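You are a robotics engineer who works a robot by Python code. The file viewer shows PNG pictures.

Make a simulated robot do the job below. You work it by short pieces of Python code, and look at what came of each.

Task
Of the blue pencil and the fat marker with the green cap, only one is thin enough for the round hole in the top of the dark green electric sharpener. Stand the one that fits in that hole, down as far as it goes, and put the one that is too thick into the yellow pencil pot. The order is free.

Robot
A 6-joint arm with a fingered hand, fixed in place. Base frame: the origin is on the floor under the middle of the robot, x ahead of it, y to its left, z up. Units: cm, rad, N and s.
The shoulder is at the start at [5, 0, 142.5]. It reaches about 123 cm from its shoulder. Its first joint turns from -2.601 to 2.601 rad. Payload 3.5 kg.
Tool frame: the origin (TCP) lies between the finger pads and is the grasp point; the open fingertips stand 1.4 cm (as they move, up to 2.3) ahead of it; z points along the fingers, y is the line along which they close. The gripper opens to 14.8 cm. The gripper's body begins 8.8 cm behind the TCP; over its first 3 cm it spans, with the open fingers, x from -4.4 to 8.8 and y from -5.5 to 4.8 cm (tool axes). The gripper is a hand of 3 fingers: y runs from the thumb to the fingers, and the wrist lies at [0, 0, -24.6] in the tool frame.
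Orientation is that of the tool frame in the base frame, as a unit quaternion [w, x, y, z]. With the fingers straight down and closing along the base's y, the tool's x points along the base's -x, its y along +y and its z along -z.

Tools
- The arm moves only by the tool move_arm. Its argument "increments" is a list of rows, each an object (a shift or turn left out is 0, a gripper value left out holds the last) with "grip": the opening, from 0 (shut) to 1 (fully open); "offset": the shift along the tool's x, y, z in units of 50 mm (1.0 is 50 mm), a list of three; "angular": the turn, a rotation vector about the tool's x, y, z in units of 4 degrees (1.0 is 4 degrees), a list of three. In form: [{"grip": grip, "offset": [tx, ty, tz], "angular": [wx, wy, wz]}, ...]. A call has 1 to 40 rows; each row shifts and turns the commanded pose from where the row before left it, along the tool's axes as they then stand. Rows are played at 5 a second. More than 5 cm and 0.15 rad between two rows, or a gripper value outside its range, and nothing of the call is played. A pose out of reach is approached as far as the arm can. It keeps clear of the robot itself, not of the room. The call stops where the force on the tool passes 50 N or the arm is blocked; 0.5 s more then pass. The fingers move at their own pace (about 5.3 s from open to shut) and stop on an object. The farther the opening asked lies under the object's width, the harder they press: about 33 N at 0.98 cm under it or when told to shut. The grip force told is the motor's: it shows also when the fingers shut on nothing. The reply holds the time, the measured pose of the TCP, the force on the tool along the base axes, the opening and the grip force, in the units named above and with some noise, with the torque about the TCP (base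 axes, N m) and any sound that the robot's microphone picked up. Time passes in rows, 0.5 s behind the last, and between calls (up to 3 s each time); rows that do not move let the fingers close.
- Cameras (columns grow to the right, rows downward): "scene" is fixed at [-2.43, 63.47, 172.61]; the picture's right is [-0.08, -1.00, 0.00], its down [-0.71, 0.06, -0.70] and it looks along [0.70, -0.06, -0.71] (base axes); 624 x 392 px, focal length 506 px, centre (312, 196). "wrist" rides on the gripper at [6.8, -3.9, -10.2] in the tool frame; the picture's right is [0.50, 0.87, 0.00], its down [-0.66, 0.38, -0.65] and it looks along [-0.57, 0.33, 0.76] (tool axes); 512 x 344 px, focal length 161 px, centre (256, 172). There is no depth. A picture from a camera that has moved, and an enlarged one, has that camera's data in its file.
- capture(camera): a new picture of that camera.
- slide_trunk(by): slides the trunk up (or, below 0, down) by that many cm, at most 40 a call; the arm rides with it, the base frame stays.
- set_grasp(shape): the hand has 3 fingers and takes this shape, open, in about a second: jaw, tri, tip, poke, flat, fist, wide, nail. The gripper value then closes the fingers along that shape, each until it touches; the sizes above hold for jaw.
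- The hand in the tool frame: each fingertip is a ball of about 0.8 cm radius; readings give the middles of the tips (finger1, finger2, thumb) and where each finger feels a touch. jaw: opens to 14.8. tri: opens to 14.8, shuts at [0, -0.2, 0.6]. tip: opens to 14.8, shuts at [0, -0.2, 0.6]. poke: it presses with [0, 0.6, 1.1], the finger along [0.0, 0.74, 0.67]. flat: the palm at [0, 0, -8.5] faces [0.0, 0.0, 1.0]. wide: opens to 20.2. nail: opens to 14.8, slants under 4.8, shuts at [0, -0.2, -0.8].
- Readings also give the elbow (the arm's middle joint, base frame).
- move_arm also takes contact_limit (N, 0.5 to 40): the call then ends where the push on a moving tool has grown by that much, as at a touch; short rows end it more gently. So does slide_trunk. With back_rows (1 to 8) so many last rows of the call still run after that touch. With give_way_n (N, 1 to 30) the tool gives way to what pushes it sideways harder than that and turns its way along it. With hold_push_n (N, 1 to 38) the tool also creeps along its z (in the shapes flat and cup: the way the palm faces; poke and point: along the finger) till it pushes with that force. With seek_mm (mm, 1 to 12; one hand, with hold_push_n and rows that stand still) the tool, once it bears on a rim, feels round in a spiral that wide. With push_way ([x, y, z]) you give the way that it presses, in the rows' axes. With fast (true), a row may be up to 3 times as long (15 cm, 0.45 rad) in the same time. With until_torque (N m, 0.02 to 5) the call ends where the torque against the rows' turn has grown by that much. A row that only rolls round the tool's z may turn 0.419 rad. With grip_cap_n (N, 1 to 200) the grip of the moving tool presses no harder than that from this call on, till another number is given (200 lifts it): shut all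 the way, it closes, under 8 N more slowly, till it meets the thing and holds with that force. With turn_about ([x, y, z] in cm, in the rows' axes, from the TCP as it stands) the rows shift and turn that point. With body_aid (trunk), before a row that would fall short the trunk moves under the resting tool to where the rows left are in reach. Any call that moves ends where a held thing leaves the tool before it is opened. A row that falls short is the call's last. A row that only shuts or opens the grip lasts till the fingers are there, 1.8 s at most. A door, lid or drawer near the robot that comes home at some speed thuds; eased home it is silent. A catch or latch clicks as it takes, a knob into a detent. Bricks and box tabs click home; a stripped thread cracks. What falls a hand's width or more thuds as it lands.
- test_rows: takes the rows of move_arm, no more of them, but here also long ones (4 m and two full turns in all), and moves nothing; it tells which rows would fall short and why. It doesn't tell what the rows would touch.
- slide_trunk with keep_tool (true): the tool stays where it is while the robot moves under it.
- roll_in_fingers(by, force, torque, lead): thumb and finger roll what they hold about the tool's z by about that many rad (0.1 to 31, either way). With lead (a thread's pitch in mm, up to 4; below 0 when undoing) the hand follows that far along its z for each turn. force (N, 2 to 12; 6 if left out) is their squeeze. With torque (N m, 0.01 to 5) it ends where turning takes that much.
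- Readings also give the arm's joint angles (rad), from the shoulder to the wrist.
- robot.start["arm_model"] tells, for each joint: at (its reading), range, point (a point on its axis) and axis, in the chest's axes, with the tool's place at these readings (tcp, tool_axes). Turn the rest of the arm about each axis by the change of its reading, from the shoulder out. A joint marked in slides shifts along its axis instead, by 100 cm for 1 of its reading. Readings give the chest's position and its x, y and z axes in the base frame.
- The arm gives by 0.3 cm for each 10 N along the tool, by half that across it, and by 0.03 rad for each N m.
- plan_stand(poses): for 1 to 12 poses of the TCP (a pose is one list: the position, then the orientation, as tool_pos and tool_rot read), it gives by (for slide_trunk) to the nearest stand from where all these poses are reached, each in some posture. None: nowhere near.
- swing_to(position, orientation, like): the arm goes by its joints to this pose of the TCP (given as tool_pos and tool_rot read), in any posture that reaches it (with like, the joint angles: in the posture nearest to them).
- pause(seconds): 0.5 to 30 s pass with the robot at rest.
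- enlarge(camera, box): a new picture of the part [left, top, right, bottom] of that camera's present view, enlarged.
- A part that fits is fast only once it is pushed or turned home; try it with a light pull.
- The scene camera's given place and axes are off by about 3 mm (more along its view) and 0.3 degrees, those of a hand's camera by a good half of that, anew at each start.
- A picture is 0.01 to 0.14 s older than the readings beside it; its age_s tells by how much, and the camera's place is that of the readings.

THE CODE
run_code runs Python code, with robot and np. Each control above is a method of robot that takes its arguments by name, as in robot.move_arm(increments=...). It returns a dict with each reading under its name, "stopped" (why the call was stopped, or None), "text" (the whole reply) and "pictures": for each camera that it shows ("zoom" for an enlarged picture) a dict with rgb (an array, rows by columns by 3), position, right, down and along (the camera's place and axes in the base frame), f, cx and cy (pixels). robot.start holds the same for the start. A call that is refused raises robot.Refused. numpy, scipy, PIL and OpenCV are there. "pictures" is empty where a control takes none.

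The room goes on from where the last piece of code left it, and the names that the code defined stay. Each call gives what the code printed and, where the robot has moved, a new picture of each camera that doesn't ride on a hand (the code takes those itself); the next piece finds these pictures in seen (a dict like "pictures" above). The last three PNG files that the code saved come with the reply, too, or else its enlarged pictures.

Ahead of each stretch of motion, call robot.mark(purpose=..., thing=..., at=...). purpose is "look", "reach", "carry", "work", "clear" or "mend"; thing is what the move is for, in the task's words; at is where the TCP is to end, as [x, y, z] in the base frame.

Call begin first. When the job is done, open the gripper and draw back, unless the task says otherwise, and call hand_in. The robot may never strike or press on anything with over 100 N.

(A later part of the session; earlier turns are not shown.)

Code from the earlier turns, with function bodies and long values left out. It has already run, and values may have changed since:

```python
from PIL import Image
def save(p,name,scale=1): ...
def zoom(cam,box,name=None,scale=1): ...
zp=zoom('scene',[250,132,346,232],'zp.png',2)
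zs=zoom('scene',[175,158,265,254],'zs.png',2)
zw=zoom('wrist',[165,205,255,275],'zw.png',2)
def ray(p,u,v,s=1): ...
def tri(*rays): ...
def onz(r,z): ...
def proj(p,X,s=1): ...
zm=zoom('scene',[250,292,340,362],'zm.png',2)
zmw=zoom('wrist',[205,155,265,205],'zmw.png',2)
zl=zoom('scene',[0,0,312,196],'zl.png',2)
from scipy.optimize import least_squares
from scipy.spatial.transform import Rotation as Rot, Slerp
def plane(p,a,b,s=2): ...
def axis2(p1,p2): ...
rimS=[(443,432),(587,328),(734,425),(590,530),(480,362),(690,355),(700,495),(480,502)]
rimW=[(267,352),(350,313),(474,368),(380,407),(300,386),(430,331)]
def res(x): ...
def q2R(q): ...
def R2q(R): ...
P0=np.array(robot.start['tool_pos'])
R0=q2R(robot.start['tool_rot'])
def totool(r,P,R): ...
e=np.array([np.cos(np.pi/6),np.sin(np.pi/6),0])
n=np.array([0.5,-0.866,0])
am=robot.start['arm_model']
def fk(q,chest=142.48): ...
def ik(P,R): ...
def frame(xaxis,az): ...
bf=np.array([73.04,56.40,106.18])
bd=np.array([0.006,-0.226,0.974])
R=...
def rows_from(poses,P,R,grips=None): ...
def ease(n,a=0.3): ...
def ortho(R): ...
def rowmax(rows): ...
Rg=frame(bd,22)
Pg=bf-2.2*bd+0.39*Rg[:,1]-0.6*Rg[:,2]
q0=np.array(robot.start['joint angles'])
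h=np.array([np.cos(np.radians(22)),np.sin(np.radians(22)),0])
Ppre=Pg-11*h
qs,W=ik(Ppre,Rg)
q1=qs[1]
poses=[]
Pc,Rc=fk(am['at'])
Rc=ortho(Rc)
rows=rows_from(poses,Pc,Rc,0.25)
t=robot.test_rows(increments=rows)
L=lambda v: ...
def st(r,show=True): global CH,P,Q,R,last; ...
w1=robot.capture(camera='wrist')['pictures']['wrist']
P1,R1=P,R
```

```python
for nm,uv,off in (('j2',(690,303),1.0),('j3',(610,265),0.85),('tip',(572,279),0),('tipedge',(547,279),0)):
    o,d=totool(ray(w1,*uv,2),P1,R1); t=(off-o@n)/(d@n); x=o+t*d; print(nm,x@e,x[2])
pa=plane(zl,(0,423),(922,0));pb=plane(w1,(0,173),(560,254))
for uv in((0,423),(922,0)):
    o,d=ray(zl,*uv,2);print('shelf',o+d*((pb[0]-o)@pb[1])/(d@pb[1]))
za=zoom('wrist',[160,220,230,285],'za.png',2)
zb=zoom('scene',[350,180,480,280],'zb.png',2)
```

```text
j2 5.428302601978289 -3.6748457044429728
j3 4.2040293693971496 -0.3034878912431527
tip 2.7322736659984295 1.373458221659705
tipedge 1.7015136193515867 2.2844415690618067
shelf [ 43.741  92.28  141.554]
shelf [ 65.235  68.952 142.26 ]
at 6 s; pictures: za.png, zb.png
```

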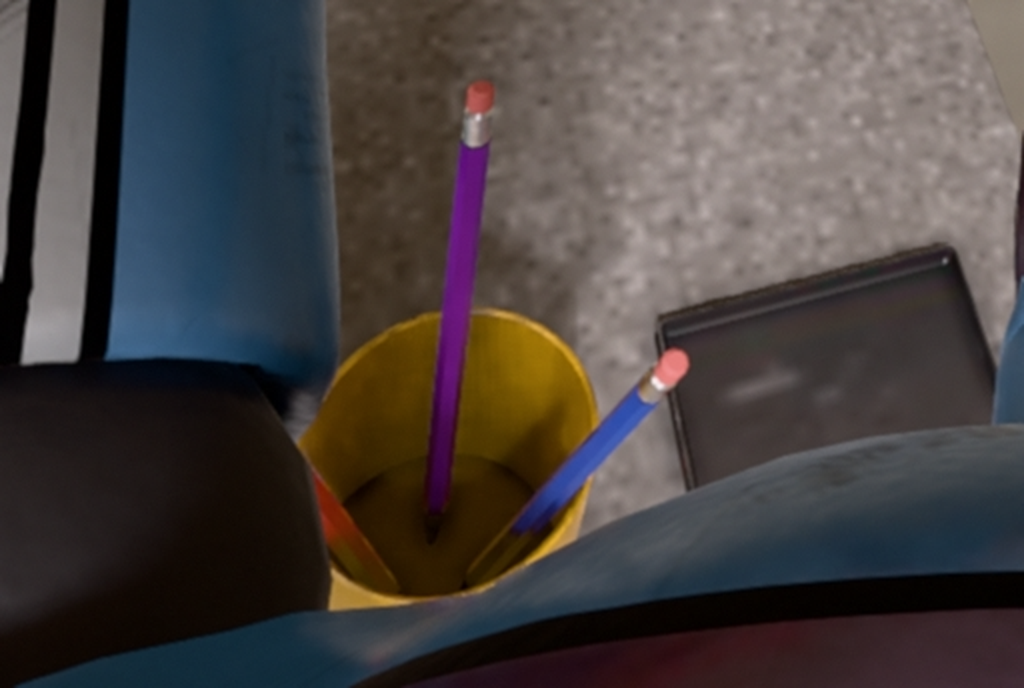

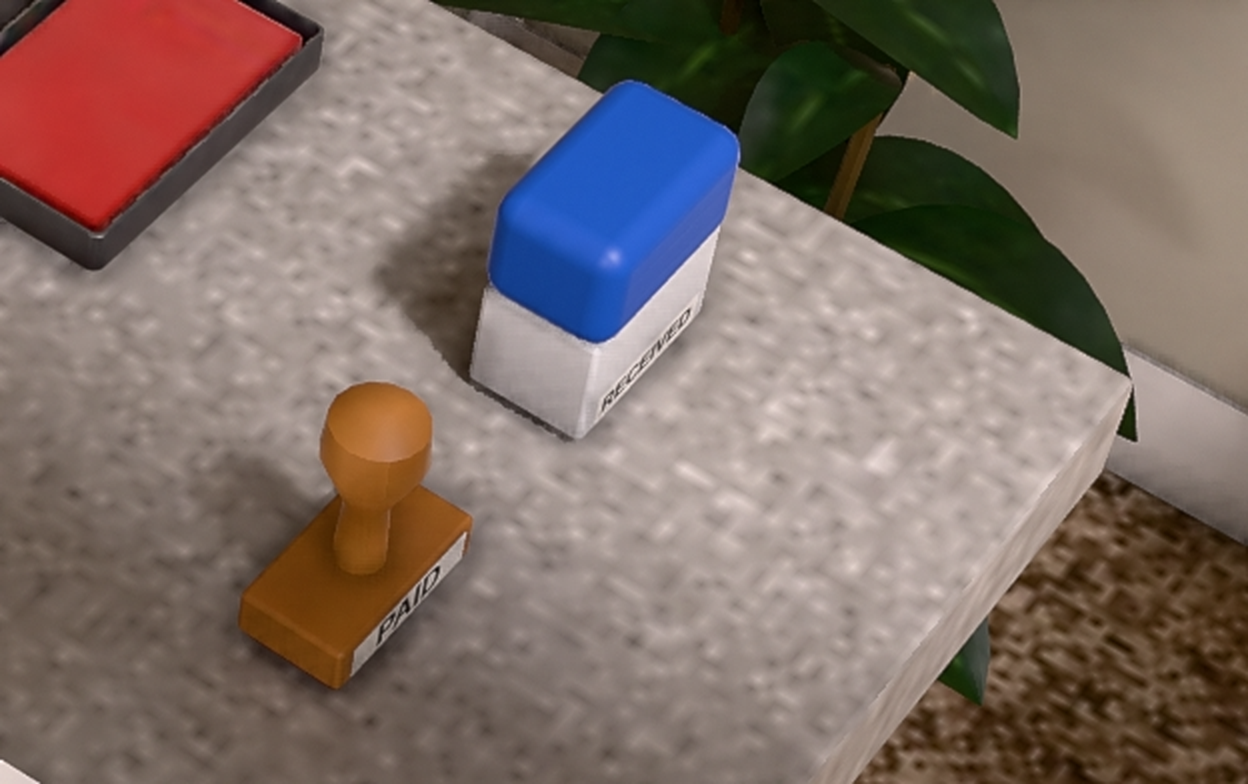

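```python
print('blue_fer',tri(ray(zp,768,201,2),ray(zw,171,541,2),ray(za,647,395,2)))
print('blue_top',tri(ray(zp,782,147,2),ray(za,675,361,2)))
print('purple_top',tri(ray(zp,450,74,2),ray(zw,355,670,2),ray(za,481,91,2)))
pls=[plane(zp,(768,201),(680,488)),plane(zw,(171,541),(301,326)),plane(za,(647,395),(530,520))]
def axisN(pls):
    u,s,vt=np.linalg.svd(np.array([p[1] for p in pls]));d=vt[-1];return d*np.sign(d[2]),s
print(axisN(pls))
robot.mark(purpose='reach',thing='blue pencil',at=L(P+[0,0,-40]))
st(robot.slide_trunk(by=-40))
w2=robot.capture(camera='wrist')['pictures']['wrist'];save(w2,'w2.png',2);P2,R2=P,R
```

```text
blue_fer (array([ 71.805,  56.522, 106.834]), [0.36, 0.3, 0.31])
blue_top (array([ 71.383,  56.229, 109.429]), [0.06, 0.06])
purple_top (array([ 75.414,  64.304, 108.544]), [0.33, 0.29, 0.31])
(array([ 0.005, -0.226,  0.974]), array([1.72 , 0.208, 0.001]))
stopped: None
clock: 11.6
tool_pos: [62.4, 52.13, 104.52]
tool_rot: [-0.215, 0.675, 0.059, 0.704]
wrist_force: [0.9, -1.0, 0.2]
wrist_torque: [0.03, 0.0, -0.02]
width: 3.65
finger_force: 0.1
shape: jaw
fingertips: [[2.27, 1.29, 0.66], [-2.4, 1.26, 0.62], [0.01, -2.71, 0.57]]
joint angles: [-0.892, 0.0, 0.063, 0.051, 1.401, 0.515, 0.358]
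elbow: [33.25, 35.0, 102.29]
trunk travel left (down, up): [-54.0, 43.0]
chest position: [0.03, 0.05, 102.45]
chest axes: [[1.0, 0.0, 0.0], [0.0, 1.0, -0.0001], [0.0, 0.0001, 1.0]]
at 12 s; pictures: scene, w2.png
```

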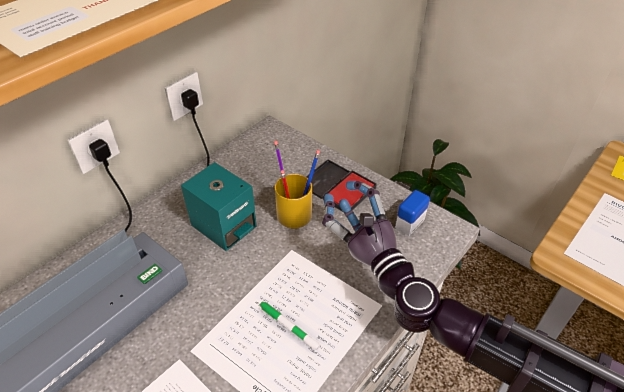

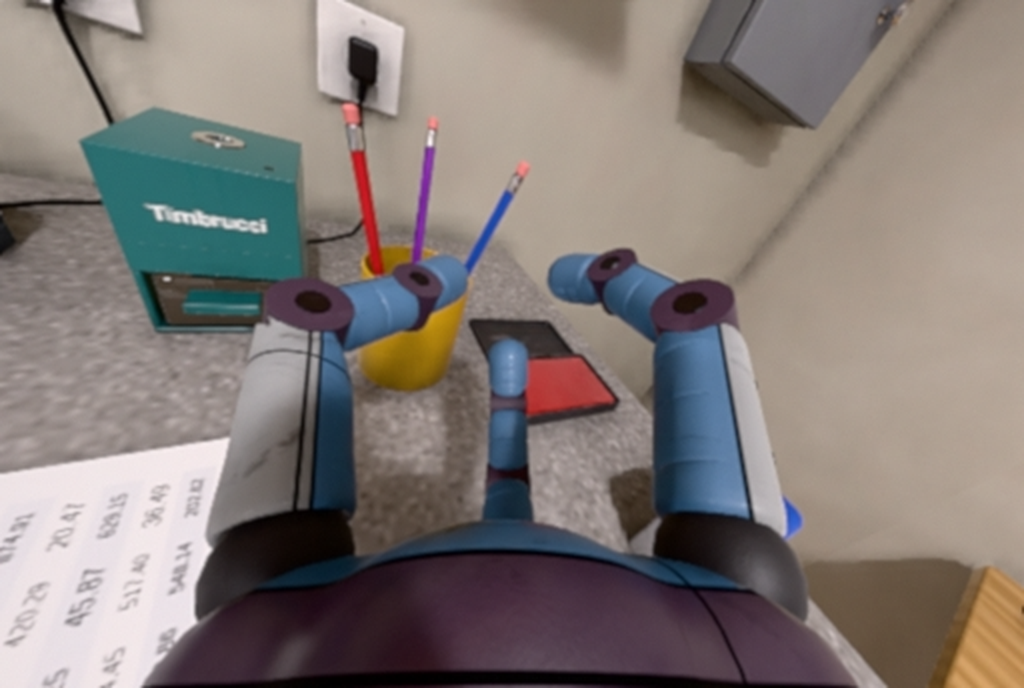

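```python
zc=zoom('wrist',[155,45,285,145],'zc.png',2)
zd=zoom('wrist',[30,45,170,175],'zd.png',2)
ze=zoom('wrist',[175,140,320,220],'ze.png',2)
```

```text
at 12 s; pictures: zc.png, zd.png, ze.png
```

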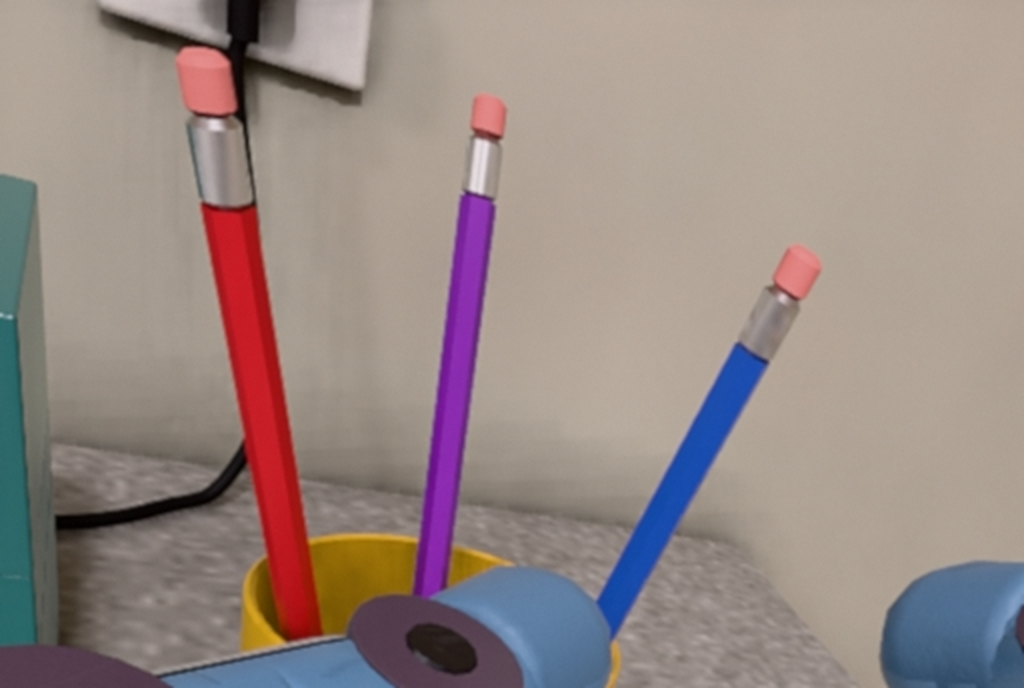

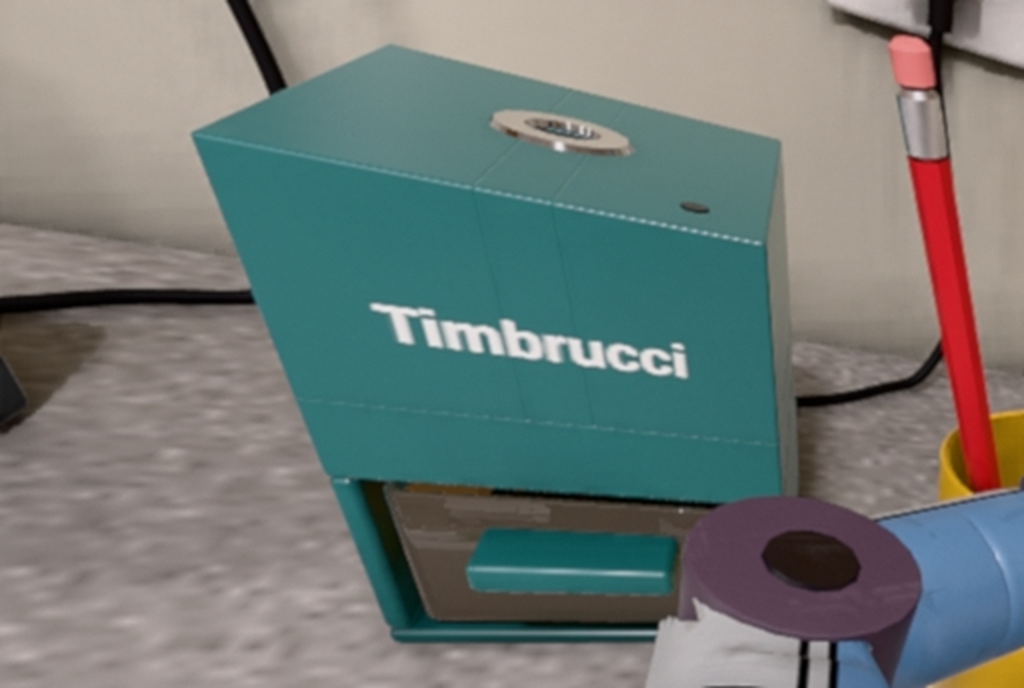

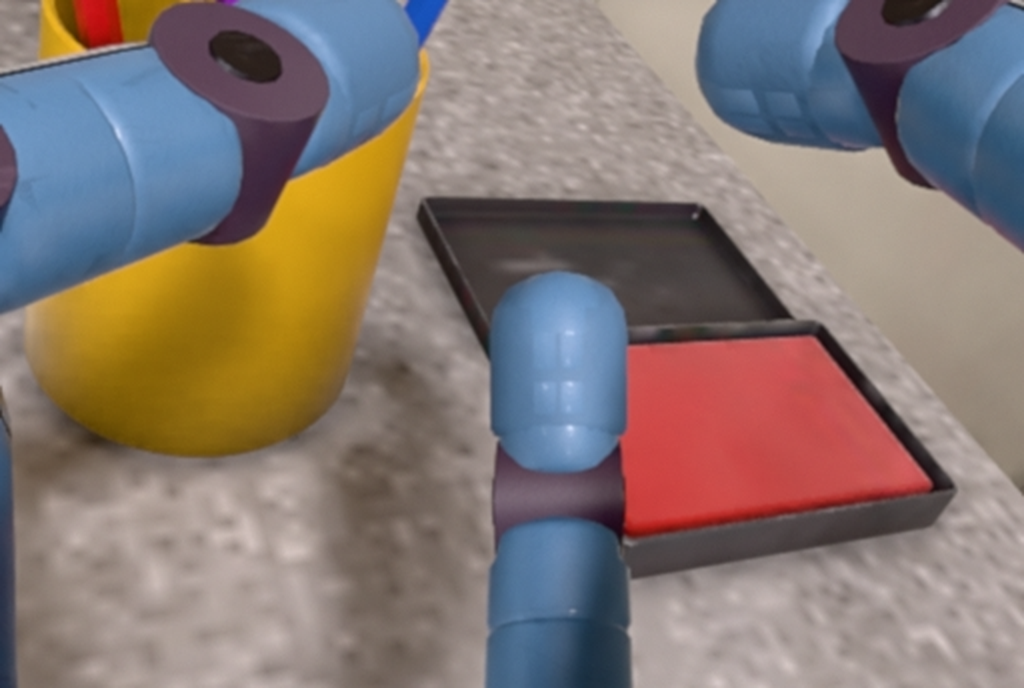

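```python
from PIL import ImageDraw
def overlay(p,name,Xs,s=2,col='red',rad=None):
    im=Image.fromarray(np.asarray(p['rgb']).astype('uint8'));im=im.resize((im.width*s,im.height*s),Image.LANCZOS);dr=ImageDraw.Draw(im)
    for X in Xs:
        u,v=proj(p,X,s);dr.line([u-5,v,u+5,v],fill=col);dr.line([u,v-5,u,v+5],fill=col)
        if rad:
            rr=rad*p['f']*s/((np.array(X)-p['position'])@p['along']);dr.ellipse([u-rr,v-rr,u+rr,v+rr],outline=col)
    im.save(name)
zg=zoom('scene',[295,150,405,245])
tips2=[P+R@np.array(t) for t in last['fingertips']]
overlay(zg,'zg.png',tips2,rad=0.8,col='lime')
zh=zoom('wrist',[190,110,330,210])
overlay(zh,'zh.png',tips2,rad=0.8,col='lime')
print([proj(zg,t,2) for t in tips2],[proj(zh,t,2) for t in tips2])
for p in (w2,zc,zd,ze,zh): print(p['position'],p['along'],p['right'])
```

```text
[array([633.869, 317.765]), array([578.486, 461.304]), array([460.006, 422.772])] [array([678.075, 233.97 ]), array([469.832, 495.333]), array([264.728, 235.511])]
[ 51.6  50.3 111.1] [ 0.823  0.113 -0.557] [ 0.33  -0.892  0.307]
[ 51.6  50.3 111.1] [ 0.823  0.113 -0.557] [ 0.33  -0.892  0.307]
[ 51.6  50.3 111.1] [ 0.823  0.113 -0.557] [ 0.33  -0.892  0.307]
[ 51.6  50.3 111.1] [ 0.823  0.113 -0.557] [ 0.33  -0.892  0.307]
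[ 51.6  50.3 111.1] [ 0.823  0.113 -0.557] [ 0.33  -0.892  0.307]
at 12 s; pictures: zg.png, zh.png
```

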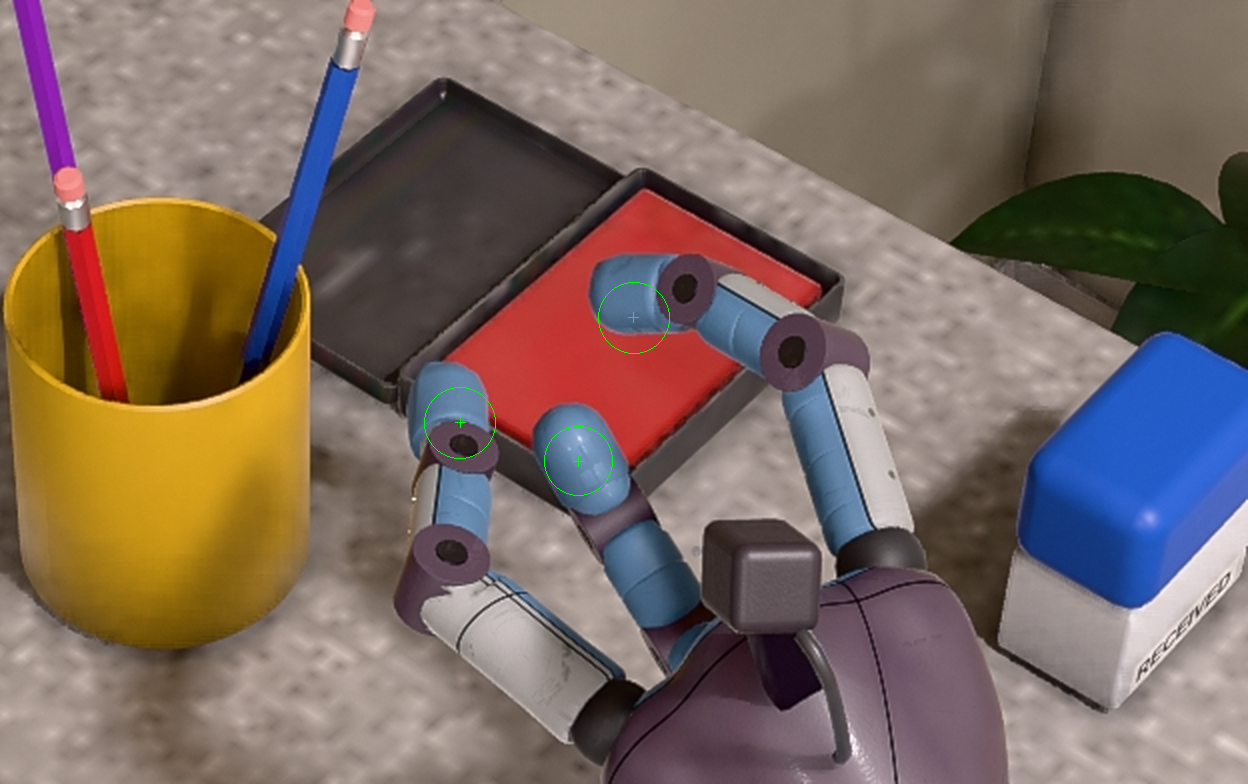

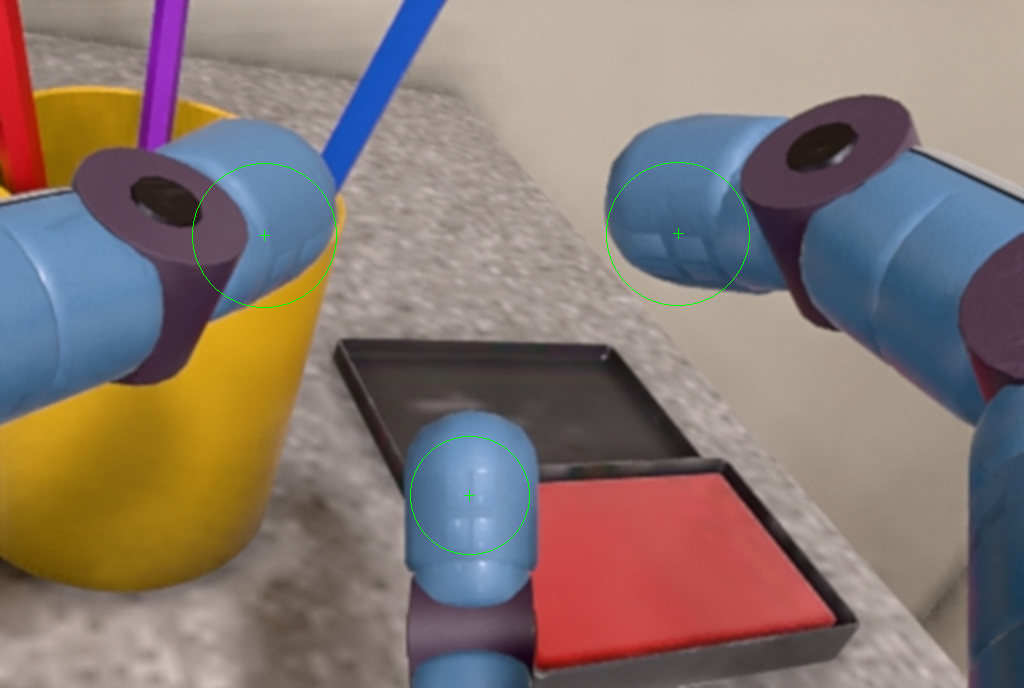

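```python
obs=[]
def add(name,*items):
    for p,stn,u,v in items: obs.append((name,p,stn,u,v))
S='s'
add('hole',(zs,S,594,217),(zw,0,747,521),(zd,2,561,128))
add('top_fr',(zs,S,888,227),(zw,0,584,469),(zd,2,764,243))
add('top_fl',(zs,S,612,435),(zw,0,812,444),(zd,2,192,134))
add('top_bl',(zs,S,303,221),(zd,2,391,44))
add('top_br',(zs,S,580,32),(zd,2,780,140))
add('bot_fr',(zs,S,923,560),(zw,0,636,179))
add('bot_fl',(zs,S,676,762),(zw,0,832,150),(zd,2,394,642))
add('led',(zs,S,801,231),(zw,0,633,485),(zd,2,695,207))
add('p_er',(zp,S,451,83),(zw,0,356,660),(za,1,480,96),(zc,2,489,116))
add('r_er',(zp,S,505,315),(zw,0,402,573),(zc,2,207,81))
add('b_er',(zp,S,780,155),(za,1,672,366),(zc,2,797,272))
add('b_fer',(zp,S,768,198),(zw,0,171,542),(za,1,648,394),(zc,2,755,349))
add('p_fer',(zp,S,461,129),(zw,0,363,616),(za,1,475,140),(zc,2,478,195))
add('pad_c',(zp,S,1012,645),(zw,0,148,65))
add('lid_far',(zp,S,861,216),(za,1,946,245),(ze,2,702,204))
add('lid_left',(za,1,657,317),(ze,2,424,199))
add('red_far',(zp,S,1052,322),(ze,2,813,336))
add('paper_c',(zs,S,1210,752),(zw,0,533,47))
add('butt',(zm,S,884,620),(zmw,0,402,188))
def corr(p,c,dst=None):
    M=np.stack([p['right'],p['down'],p['along']],1);pos=np.array(p['position'])+M@c[:3];M=M@Rot.from_rotvec(c[3:6]).as_matrix()
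    if dst is not None: pos=pos+dst[:3];M=Rot.from_rotvec(dst[3:]).as_matrix()@M
    q=dict(p);q.update(position=pos,right=M[:,0],down=M[:,1],along=M[:,2]);return q
def bundle(show=True):
    global cs,cw,PT,dS
    names=sorted({o[0] for o in obs});stns=sorted({o[2] for o in obs if o[2]!=S})
    X0=[tri(*[ray(o[1],o[3],o[4],2) for o in obs if o[0]==nm])[0] for nm in names]
    def un(x): return x[:6],x[6:12],dict(zip(stns,x[12:12+6*len(stns)].reshape(-1,6))),dict(zip(names,x[12+6*len(stns):].reshape(-1,3)))
    def f(x):
        cs,cw,ds,X=un(x);out=[]
        for nm,p,stn,u,v in obs:
            q=corr(p,cs) if stn==S else corr(p,cw,ds[stn]);out+=list((proj(q,X[nm],2)-[u,v])/2.0)
        out+=list(cs/[.3,.3,.5,.005,.005,.005])+list(cw/[.18,.18,.25,.003,.003,.003])
        for d in ds.values(): out+=list(d/[.06,.06,.06,.0015,.0015,.0015])
        return np.array(out)
    s=least_squares(f,np.r_[np.zeros(12+6*len(stns)),np.ravel(X0)],x_scale='jac',loss='soft_l1',f_scale=2)
    cs,cw,dS,PT=un(s.x)
    if show:
        print('cs',cs[:3],np.degrees(cs[3:]),'cw',cw[:3],np.degrees(cw[3:]));print(dS)
        r=s.fun[:2*len(obs)].reshape(-1,2)*2
        for nm in names: print(nm,PT[nm],[np.round(r[i],0).tolist() for i,o in enumerate(obs) if o[0]==nm])
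bundle()
print(za['position'],za['along'],P1+R1@[6.8,-3.9,-10.2],R1@[-.5655,.3274,.7569])
```

```text
cs [ 0.047  0.351 -0.108] [-0.053  0.033 -0.088] cw [-0.024  0.117  0.008] [-0.239  0.035 -0.068]
{0: array([ 0.011,  0.002,  0.006,  0.   , -0.   , -0.   ]), 1: array([ 0.008, -0.02 ,  0.008, -0.002, -0.   , -0.001]), 2: array([-0.009,  0.018, -0.006,  0.001,  0.001,  0.001])}
b_er [ 71.43   56.133 108.548] [[-0.0, -1.0], [-1.0, 0.0], [1.0, 0.0]]
b_fer [ 71.251  56.419 107.231] [[0.0, 2.0], [-1.0, 1.0], [0.0, -1.0], [-0.0, 0.0]]
bot_fl [62.18  75.434 91.264] [[-0.0, 0.0], [-1.0, -0.0], [-0.0, -0.0]]
bot_fr [68.365 69.273 91.241] [[0.0, -0.0], [0.0, -0.0]]
butt [39.353 58.798 91.892] [[0.0, -0.0], [0.0, -0.0]]
hole [ 69.119  76.18  103.46 ] [[-0.0, 1.0], [-1.0, 0.0], [0.0, -0.0]]
led [ 68.434  71.235 103.338] [[1.0, -1.0], [1.0, -1.0], [-0.0, 0.0]]
lid_far [87.6   52.05  92.029] [[-1.0, -1.0], [2.0, 2.0], [-2.0, -0.0]]
lid_left [80.412 59.622 91.806] [[1.0, 0.0], [-1.0, -0.0]]
p_er [ 74.841  64.131 108.559] [[-0.0, -1.0], [0.0, -0.0], [-0.0, 1.0], [0.0, 0.0]]
p_fer [ 74.529  63.92  107.226] [[1.0, 2.0], [1.0, -1.0], [-0.0, -1.0], [1.0, -1.0]]
pad_c [70.326 49.579 91.236] [[1.0, -0.0], [1.0, 0.0]]
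paper_c [61.313 62.178 91.434] [[1.0, -0.0], [1.0, -0.0]]
r_er [ 66.132  63.124 108.561] [[-0.0, 0.0], [0.0, 1.0], [0.0, 0.0]]
red_far [81.575 47.011 92.787] [[0.0, -0.0], [-0.0, -0.0]]
top_bl [ 69.883  83.155 103.204] [[0.0, -1.0], [-1.0, 1.0]]
top_br [ 76.122  76.896 103.225] [[0.0, -0.0], [-0.0, 0.0]]
top_fl [ 62.176  75.464 103.238] [[-1.0, 1.0], [-1.0, -1.0], [0.0, -1.0]]
top_fr [ 68.434  69.203 103.25 ] [[-0.0, 1.0], [-1.0, 1.0], [0.0, 0.0]]
[ 51.68  50.49 151.05] [ 0.821  0.115 -0.559] [ 51.623  50.418 151.025] [ 0.823  0.113 -0.557]
at 12 s; pictures: none, as the robot has not moved
```

```python
CS=lambda p:corr(p,cs)
CW=lambda p,k=None:corr(p,cw,dS.get(k))
bd,s_=axisN([plane(CS(zp),(768,201),(680,488)),plane(CW(zw,0),(171,541),(301,326)),plane(CW(za,1),(647,395),(530,520)),plane(CW(zc,2),(755,349),(612,612))]);print(bd,s_)
rd,_=axisN([plane(CS(zp),(512,354),(547,518)),plane(CW(zw,0),(407,528),(425,338)),plane(CW(zc,2),(229,206),(302,632))])
pd_,_=axisN([plane(CS(zp),(462,133),(498,295)),plane(CW(zw,0),(363,615),(408,330)),plane(CW(za,1),(475,148),(437,505)),plane(CW(zc,2),(478,197),(431,590))]);print(rd,pd_)
bf=PT['b_fer']
def res(x):
    out=[]
    for p,Ls in((CS(zp),rimS),(CW(zw,0),rimW),(CW(za,1),[(480,308),(598,420),(400,323),(560,337)]),(CW(zc,2),[(360,534),(243,590),(470,549)])):
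        for uv in Ls:
            q=onz(ray(p,*uv,2),x[2]); out.append(np.hypot(*(q[:2]-x[:2]))-x[3])
    return out
s=least_squares(res,[72,61,99,3.7]);pot=s.x;print('rim',s.x,np.abs(s.fun).max())
for nm,d in(('b',bd),('r',rd),('p',pd_)):
    X=PT[nm+'_er'];a=X+d*(pot[2]-X[2])/d[2];print(nm,a,np.hypot(*(a-pot[:3])[:2]),X+d*(91.7-X[2])/d[2])
def finger_pts(r):
    # centre line of a finger in its own plane (radius, z), from the pictures
    j2=np.array([np.interp(r,[0.8,2.7,8.2],[4.8,5.5,6.7]),np.interp(r,[0.8,2.7,8.2],[-3.7,-3.9,-4.5])])
    j3=np.array([np.interp(r,[0.8,2.7,8.2],[2.4,4.2,7.9]),-0.8])
    K=[np.array([3.8,-9]),j2,j3,np.array([r,0.7])]
    out=[]
    for a,b,ra,rb in zip(K[:-1],K[1:],[1.2,1.25,1.0],[1.25,1.0,0.9]):
        for t in np.linspace(0,1,6):
            c=a+(b-a)*t
            for an in(30,150,270): out.append([c[0]*np.cos(np.radians(an)),c[0]*np.sin(np.radians(an)),c[1],ra+(rb-ra)*t])
    out+=[[0,0,-11,5.3],[7.4,-4.3,-11,2.0],[0,0,-18,4],[0,0,-24.6,5.5]]
    return np.array(out)
def obstacles():
    t=np.linspace(-17,0.4,60)[:,None];a=np.linspace(0,2*np.pi,60)
    return {'red':(PT['r_er']+t*rd,0.38),'purple':(PT['p_er']+t*pd_,0.38),'pot':(np.concatenate([np.c_[pot[0]+pot[3]*np.cos(a),pot[1]+pot[3]*np.sin(a),0*a+pot[2]-k] for k in(0,1,2,3)]),0)}
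def clear(Pt,Rt,r):
    H=finger_pts(r);Hw=Pt+H[:,:3]@Rt.T
    return {k:round(float((np.linalg.norm(Hw[:,None]-X[None],axis=2)-H[:,3:4]-rr).min()),2) for k,(X,rr) in obstacles().items()}
def grasp_pencil(az,wz):
    Rg=frame(bd,az);base=bf+0.39*Rg[:,1]-0.6*Rg[:,2]
    t=(wz+24.55*Rg[2,2]-base[2])/bd[2];return base+t*bd,Rg,t
for az in(18,22,26,30):
    Pg,Rg,t=grasp_pencil(az,102.47);print(az,Pg,t,clear(Pg,Rg,2.7),clear(Pg,Rg,2.3),ik(Pg,Rg)[0][1])
print('stamp top',onz(ray(CS(zb),378,420,2),97.5),onz(ray(CS(zb),362,555,2),92.8))
```

```text
[ 0.012 -0.225  0.974] [1.958 0.407 0.003]
[-0.21   0.096  0.973] [0.176 0.142 0.974]
rim [ 70.781  61.079 100.168   3.77 ] 0.10894074835549272
b [ 71.328  58.07  100.168] 3.0584045953402734 [71.225 60.026 91.7  ]
r [ 67.945  62.296 100.168] 3.085714964515548 [69.774 61.461 91.7  ]
p [ 73.321  62.911 100.168] 3.1318857988919135 [71.788 61.679 91.7  ]
18 [ 70.765  56.607 103.935] -3.258885297285142 {'red': 0.85, 'purple': 4.1, 'pot': 0.77} {'red': 1.05, 'purple': 4.29, 'pot': 0.82} [-0.857  0.     0.104  0.104  1.456  0.546  0.318]
22 [ 70.811  56.489 104.312] -2.864832700634341 {'red': 1.31, 'purple': 4.38, 'pot': 1.01} {'red': 1.49, 'purple': 4.55, 'pot': 1.08} [-0.832  0.     0.1    0.1    1.399  0.454  0.369]
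26 [ 70.858  56.376 104.678] -2.4819251873394372 {'red': 1.73, 'purple': 4.66, 'pot': 1.25} {'red': 1.95, 'purple': 4.8, 'pot': 1.33} [-0.805  0.     0.097  0.097  1.314  0.362  0.449]
30 [ 70.907  56.27  105.033] -2.11216007798818 {'red': 2.14, 'purple': 4.94, 'pot': 1.49} {'red': 2.37, 'purple': 5.06, 'pot': 1.59} [-0.778  0.     0.094  0.094  1.175  0.274  0.584]
stamp top [59.108 44.362 97.5  ] [58.595 44.379 92.8  ]
at 12 s; pictures: none, as the robot has not moved
```

```python
def wpath(Pa,Ra,Pb,Rb,n,a=0.4):
    # straight path of the wrist at constant height, with the hand turning on the way
    Wa=Pa-24.55*Ra[:,2];Wb=Pb-24.55*Rb[:,2];Wb[2]=Wa[2];sl=Slerp([0,1],Rot.from_matrix([Ra,Rb]));out=[]
    for s in np.clip(ease(n,a),0,1):
        r=sl(s).as_matrix();out.append((Wa+(Wb-Wa)*s+24.55*r[:,2],r))
    return out
Pg,Rg,tg=grasp_pencil(24,102.47)
Pa=(P+np.array([62.454,52.202,104.478]))/2
poses=wpath(Pa,R,Pg,Rg,10)
print([clear(p,r,2.7) for p,r in poses[4:]])
rows=rows_from(poses,Pa,R,0.19)
t=robot.test_rows(increments=rows)['text'];print(t)
if t.startswith('every'):
    robot.mark(purpose='reach',thing='blue pencil',at=L(Pg))
    st(robot.move_arm(increments=rows));P3,R3=P,R
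    print(Pg)
    z3=zoom('wrist',[170,50,340,220],'z3.png',2)
    z3s=zoom('scene',[262,132,362,232],'z3s.png',2)
```

```text
[{'red': 4.3, 'purple': 8.86, 'pot': 3.52}, {'red': 3.32, 'purple': 7.62, 'pot': 2.66}, {'red': 2.52, 'purple': 6.42, 'pot': 1.98}, {'red': 1.99, 'purple': 5.41, 'pot': 1.49}, {'red': 1.64, 'purple': 4.75, 'pot': 1.21}, {'red': 1.53, 'purple': 4.52, 'pot': 1.13}]
every row is in reach
fingertips at the last pose, as now bent (base frame): [[72.0, 55.1, 106.5], [71.9, 56.1, 102.0], [70.3, 59.2, 105.1]]
stopped: None
clock: 14.1
tool_pos: [70.94, 56.57, 104.5]
tool_rot: [-0.228, 0.674, 0.068, 0.699]
wrist_force: [-0.9, -0.2, -0.1]
wrist_torque: [0.03, 0.01, 0.01]
width: 2.77
finger_force: 0.1
shape: jaw
fingertips: [[1.88, 1.16, 0.54], [-1.85, 1.12, 0.65], [0.0, -2.15, 0.66]]
joint angles: [-0.82, 0.0, 0.105, 0.093, 1.367, 0.414, 0.403]
elbow: [41.62, 39.39, 102.33]
joints allow a turn about the tool's z of: [2.618, -3.316]
trunk travel left (down, up): [-54.0, 43.0]
chest position: [0.03, 0.06, 102.45]
chest axes: [[1.0, 0.0, 0.0], [0.0, 1.0, -0.0002], [0.0, 0.0002, 1.0]]
[ 70.834  56.432 104.497]
at 14 s; pictures: scene, z3.png, z3s.png
```

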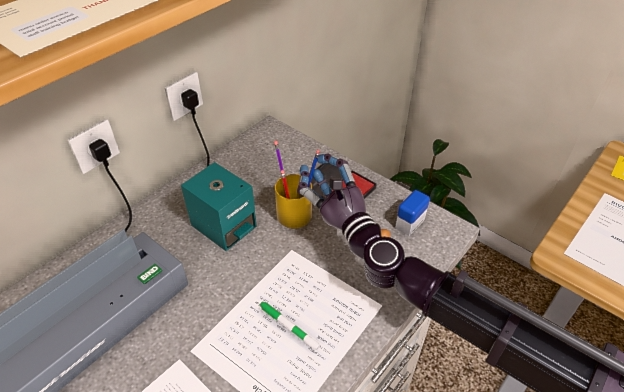

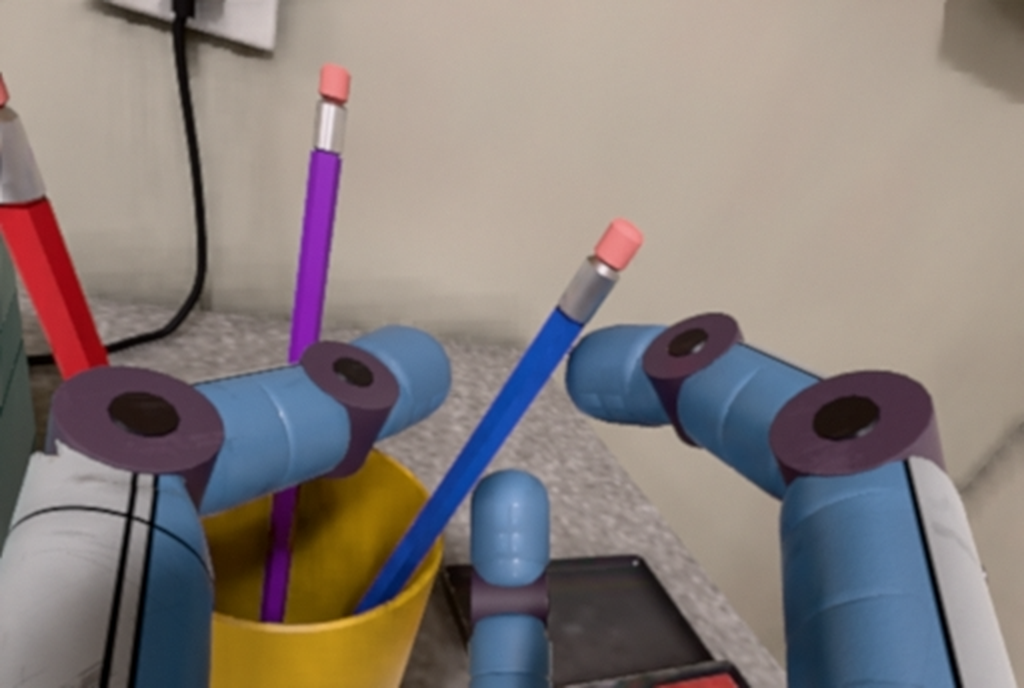

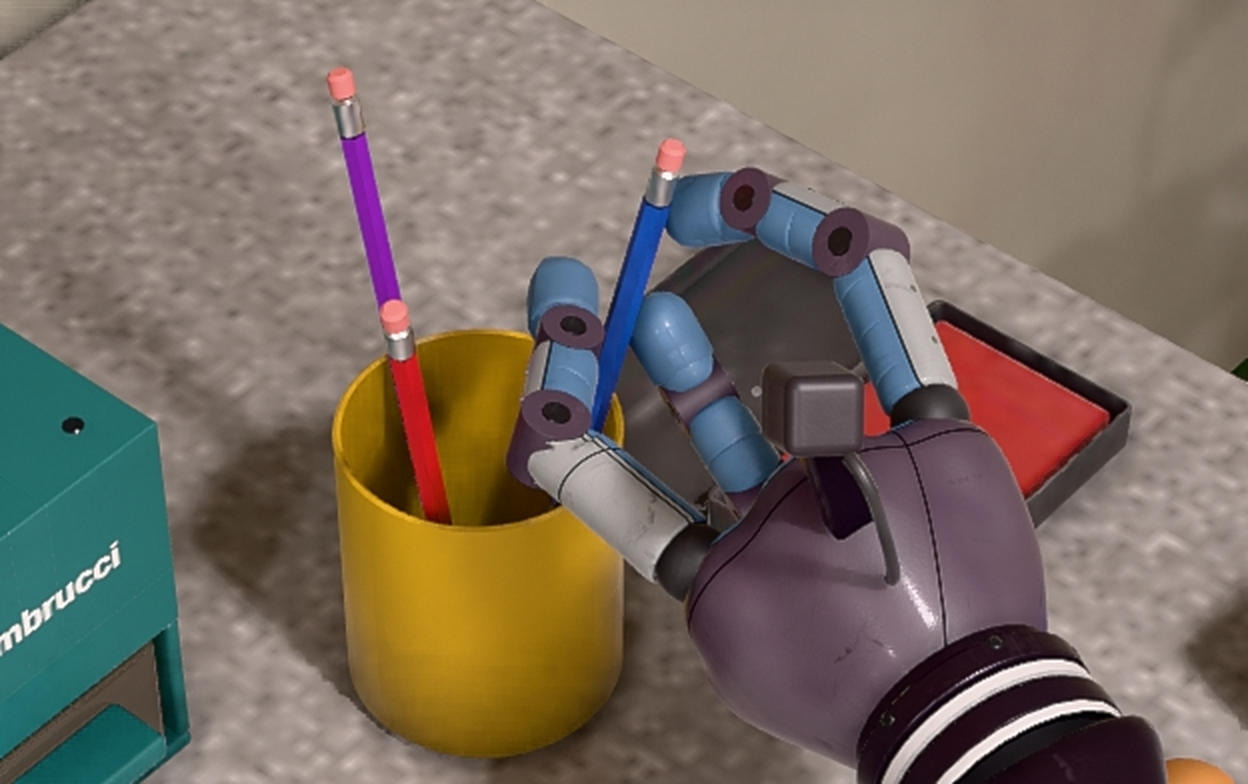

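```python
add('b_er',(z3,3,619,244));add('b_fer',(z3,3,573,313));add('p_er',(z3,3,335,83));add('p_fer',(z3,3,326,149));add('lid_far',(z3,3,640,557))
bundle()
for k in('b_er','b_fer'): print(k,R3.T@(PT[k]-P3))
print('axis in tool',R3.T@bd)
print(z3['position'],P3+R3@[6.8,-3.9,-10.2],fk(Q,CH)[0])
tips3=[P+R@np.array(t) for t in last['fingertips']]
overlay(CW(z3,3),'a.png',tips3,rad=0.8,col='lime');overlay(CS(z3s),'b.png',tips3,rad=0.8,col='lime')
```

```text
cs [ 0.039  0.346 -0.13 ] [-0.061  0.03  -0.1  ] cw [ 0.014  0.151 -0.007] [-0.206  0.01  -0.057]
{0: array([ 0.011,  0.004,  0.007,  0.   , -0.   ,  0.   ]), 1: array([ 0.005, -0.007,  0.009, -0.001, -0.   , -0.001]), 2: array([-0.014,  0.058, -0.003,  0.001,  0.001,  0.001]), 3: array([ 0.008, -0.053, -0.006,  0.   , -0.   , -0.   ])}
b_er [ 71.417  56.151 108.553] [[-1.0, -1.0], [-2.0, -0.0], [0.0, 0.0], [1.0, 0.0]]
b_fer [ 71.239  56.435 107.236] [[0.0, 2.0], [-1.0, 1.0], [-0.0, -1.0], [-1.0, -0.0], [0.0, 0.0]]
bot_fl [62.149 75.443 91.278] [[-0.0, 0.0], [-1.0, -0.0], [-0.0, -0.0]]
bot_fr [68.343 69.286 91.248] [[0.0, -0.0], [0.0, -0.0]]
butt [39.309 58.81  91.946] [[-0.0, 0.0], [-0.0, 0.0]]
hole [ 69.087  76.192 103.474] [[-0.0, 1.0], [-0.0, 0.0], [0.0, -0.0]]
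led [ 68.409  71.249 103.348] [[1.0, -1.0], [1.0, -1.0], [-0.0, 0.0]]
lid_far [87.588 52.065 92.024] [[-1.0, -1.0], [2.0, 3.0], [-1.0, 0.0], [-0.0, -1.0]]
lid_left [80.406 59.65  91.803] [[2.0, 0.0], [-1.0, -0.0]]
p_er [ 74.828  64.145 108.563] [[-0.0, -1.0], [0.0, -0.0], [-0.0, 1.0], [0.0, 0.0], [-0.0, -0.0]]
p_fer [ 74.511  63.935 107.236] [[1.0, 1.0], [1.0, -1.0], [-0.0, -1.0], [1.0, -1.0], [0.0, 0.0]]
pad_c [70.305 49.592 91.247] [[1.0, -0.0], [1.0, 0.0]]
paper_c [61.284 62.189 91.451] [[1.0, -0.0], [1.0, -0.0]]
r_er [ 66.119  63.139 108.566] [[-0.0, 0.0], [-0.0, 1.0], [0.0, 0.0]]
red_far [81.556 47.029 92.793] [[0.0, -0.0], [-0.0, -0.0]]
top_bl [ 69.845  83.165 103.223] [[0.0, -1.0], [-1.0, 1.0]]
top_br [ 76.087  76.909 103.242] [[0.0, -0.0], [-0.0, 0.0]]
top_fl [ 62.146  75.475 103.251] [[-1.0, 1.0], [-1.0, -1.0], [0.0, -1.0]]
top_fr [ 68.411  69.217 103.259] [[-0.0, 1.0], [-1.0, 1.0], [0.0, 0.0]]
b_er [ 4.048 -0.293  0.598]
b_fer [ 2.699 -0.338  0.442]
axis in tool [ 1.    -0.002 -0.   ]
[ 60.16  54.4  111.05] [ 60.128  54.377 111.116] [ 70.95   56.467 104.459]
at 14 s; pictures: a.png, b.png
```

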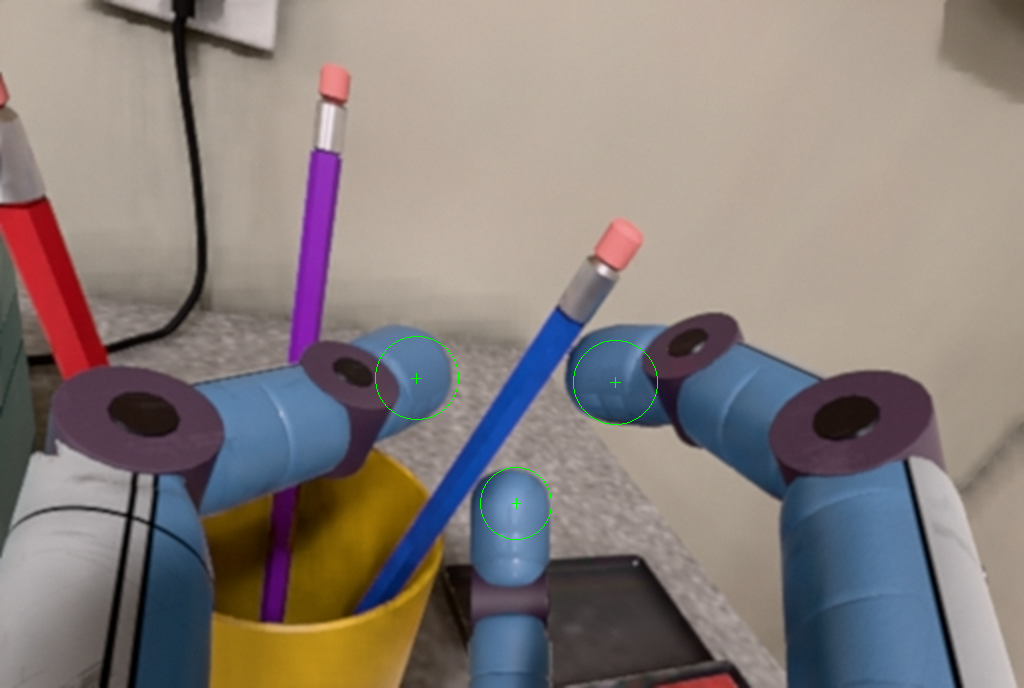

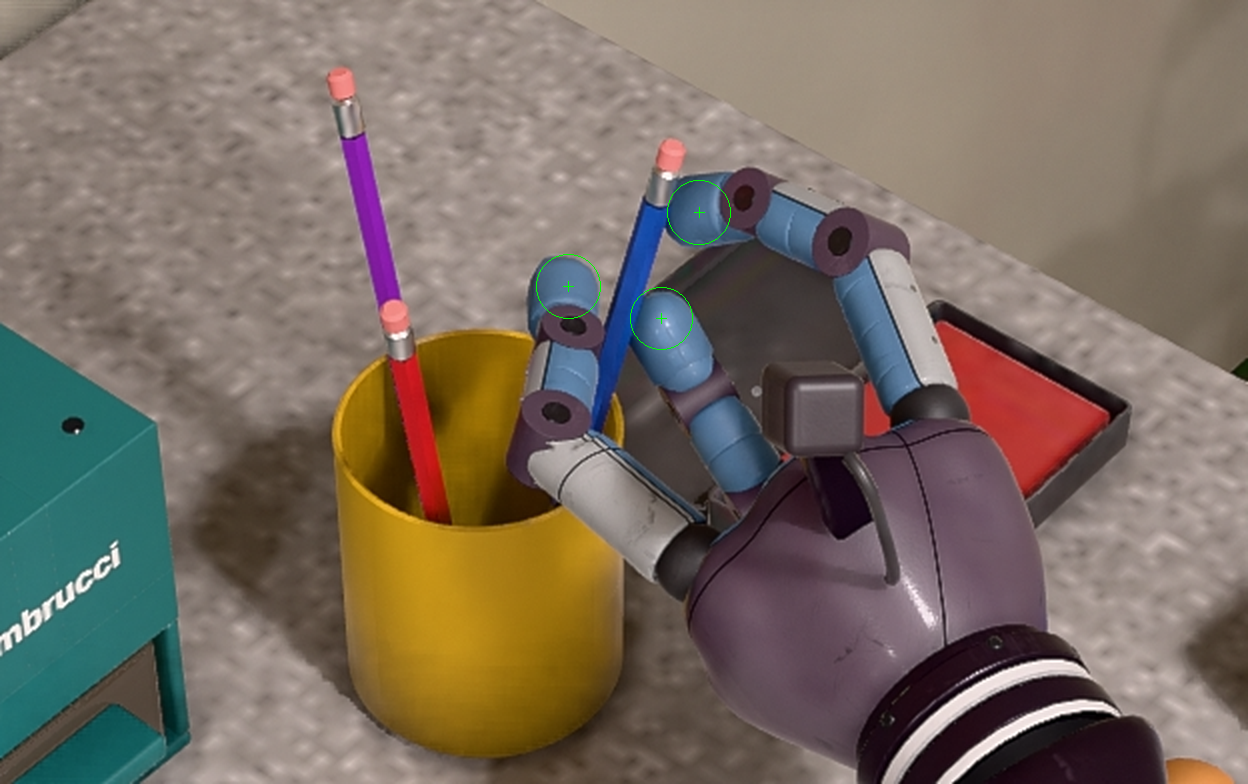

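```python
robot.mark(purpose='reach',thing='blue pencil',at=L(P))
st(robot.move_arm(increments=[{'grip':0.0}]*3,grip_cap_n=10));P4,R4=P,R
z4=zoom('wrist',[170,50,340,220],'z4.png',2)
z4s=zoom('scene',[262,132,362,232],'z4s.png',2)
```

```text
stopped: None
clock: 15.8
tool_pos: [70.93, 56.55, 104.51]
tool_rot: [-0.228, 0.674, 0.067, 0.699]
wrist_force: [0.3, 0.2, 0.7]
mean force: [0.1, 0.06, 0.05]
wrist_torque: [0.0, 0.01, 0.01]
width: 0.8
finger_force: 10.2
shape: jaw
fingertips: [[0.58, 0.67, 0.42], [-0.6, 0.62, 0.4], [-0.01, -1.18, 0.6]]
touch: [[0.46, 0.3, 0.5], [-0.28, 0.18, 0.42], [-0.01, -0.71, 0.58]]
joint angles: [-0.82, 0.0, 0.105, 0.093, 1.367, 0.414, 0.403]
elbow: [41.51, 39.29, 102.36]
joints allow a turn about the tool's z of: [2.618, -3.316]
trunk travel left (down, up): [-54.0, 43.0]
chest position: [0.02, 0.05, 102.45]
chest axes: [[1.0, 0.0, 0.0001], [0.0, 1.0, -0.0001], [-0.0001, 0.0001, 1.0]]
at 16 s; pictures: scene, z4.png, z4s.png
```

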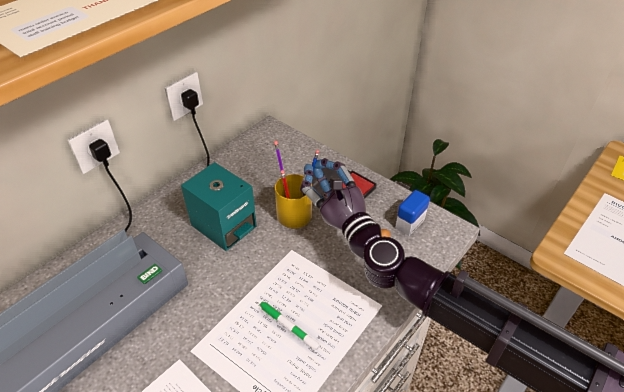

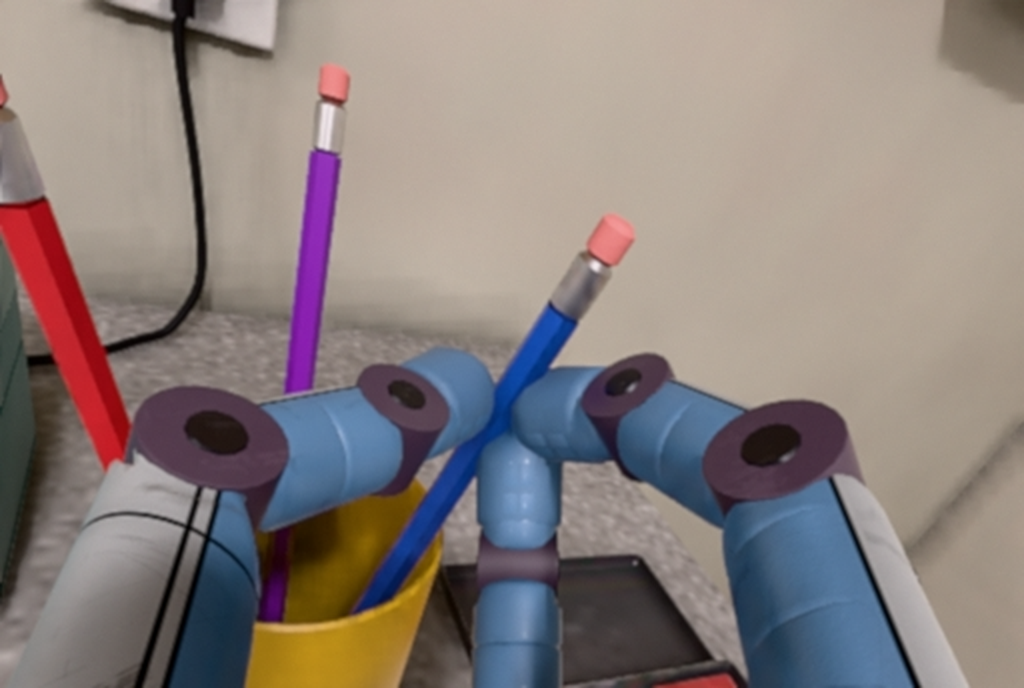

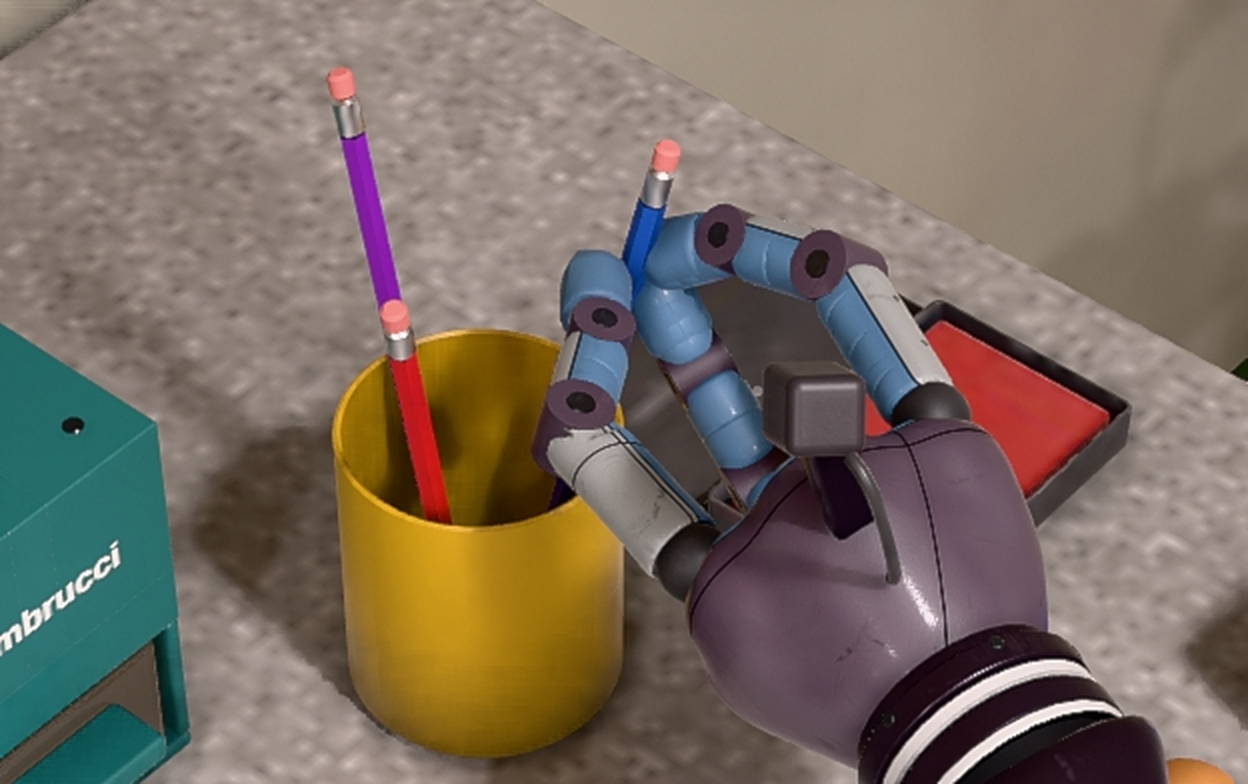

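```python
cl=[clear(P+[0,0,k],R,1.2) for k in range(0,12,2)];print(cl)
assert min(min(c.values()) for c in cl)>0.5
robot.mark(purpose='carry',thing='blue pencil',at=L(P+[0,0,15.7]))
st(robot.slide_trunk(by=15.7));P5,R5=P,R
z5=zoom('wrist',[150,80,340,260],'z5.png',2)
z5s=zoom('scene',[262,80,362,210],'z5s.png',2)
```

```text
[{'red': 1.99, 'purple': 5.06, 'pot': 1.39}, {'red': 2.06, 'purple': 5.48, 'pot': 2.56}, {'red': 2.16, 'purple': 5.9, 'pot': 3.84}, {'red': 2.8, 'purple': 6.33, 'pot': 5.32}, {'red': 4.1, 'purple': 7.05, 'pot': 7.03}, {'red': 5.72, 'purple': 8.12, 'pot': 8.84}]
stopped: None
clock: 18.1
tool_pos: [70.87, 56.61, 120.07]
tool_rot: [-0.229, 0.674, 0.068, 0.699]
wrist_force: [0.1, -0.2, 0.4]
wrist_torque: [0.0, 0.0, 0.0]
width: 0.79
finger_force: 9.9
shape: jaw
fingertips: [[0.58, 0.67, 0.42], [-0.6, 0.62, 0.4], [-0.01, -1.18, 0.6]]
touch: [[0.41, 0.33, 0.43], [-0.37, 0.18, 0.36], [0.02, -0.73, 0.59]]
joint angles: [-0.82, 0.0, 0.105, 0.093, 1.367, 0.412, 0.403]
elbow: [41.54, 39.49, 118.27]
trunk travel left (down, up): [-69.7, 27.3]
chest position: [-0.02, 0.11, 118.21]
chest axes: [[1.0, 0.0, 0.0], [0.0, 1.0, -0.0002], [0.0, 0.0002, 1.0]]
at 18 s; pictures: scene, z5.png, z5s.png
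```

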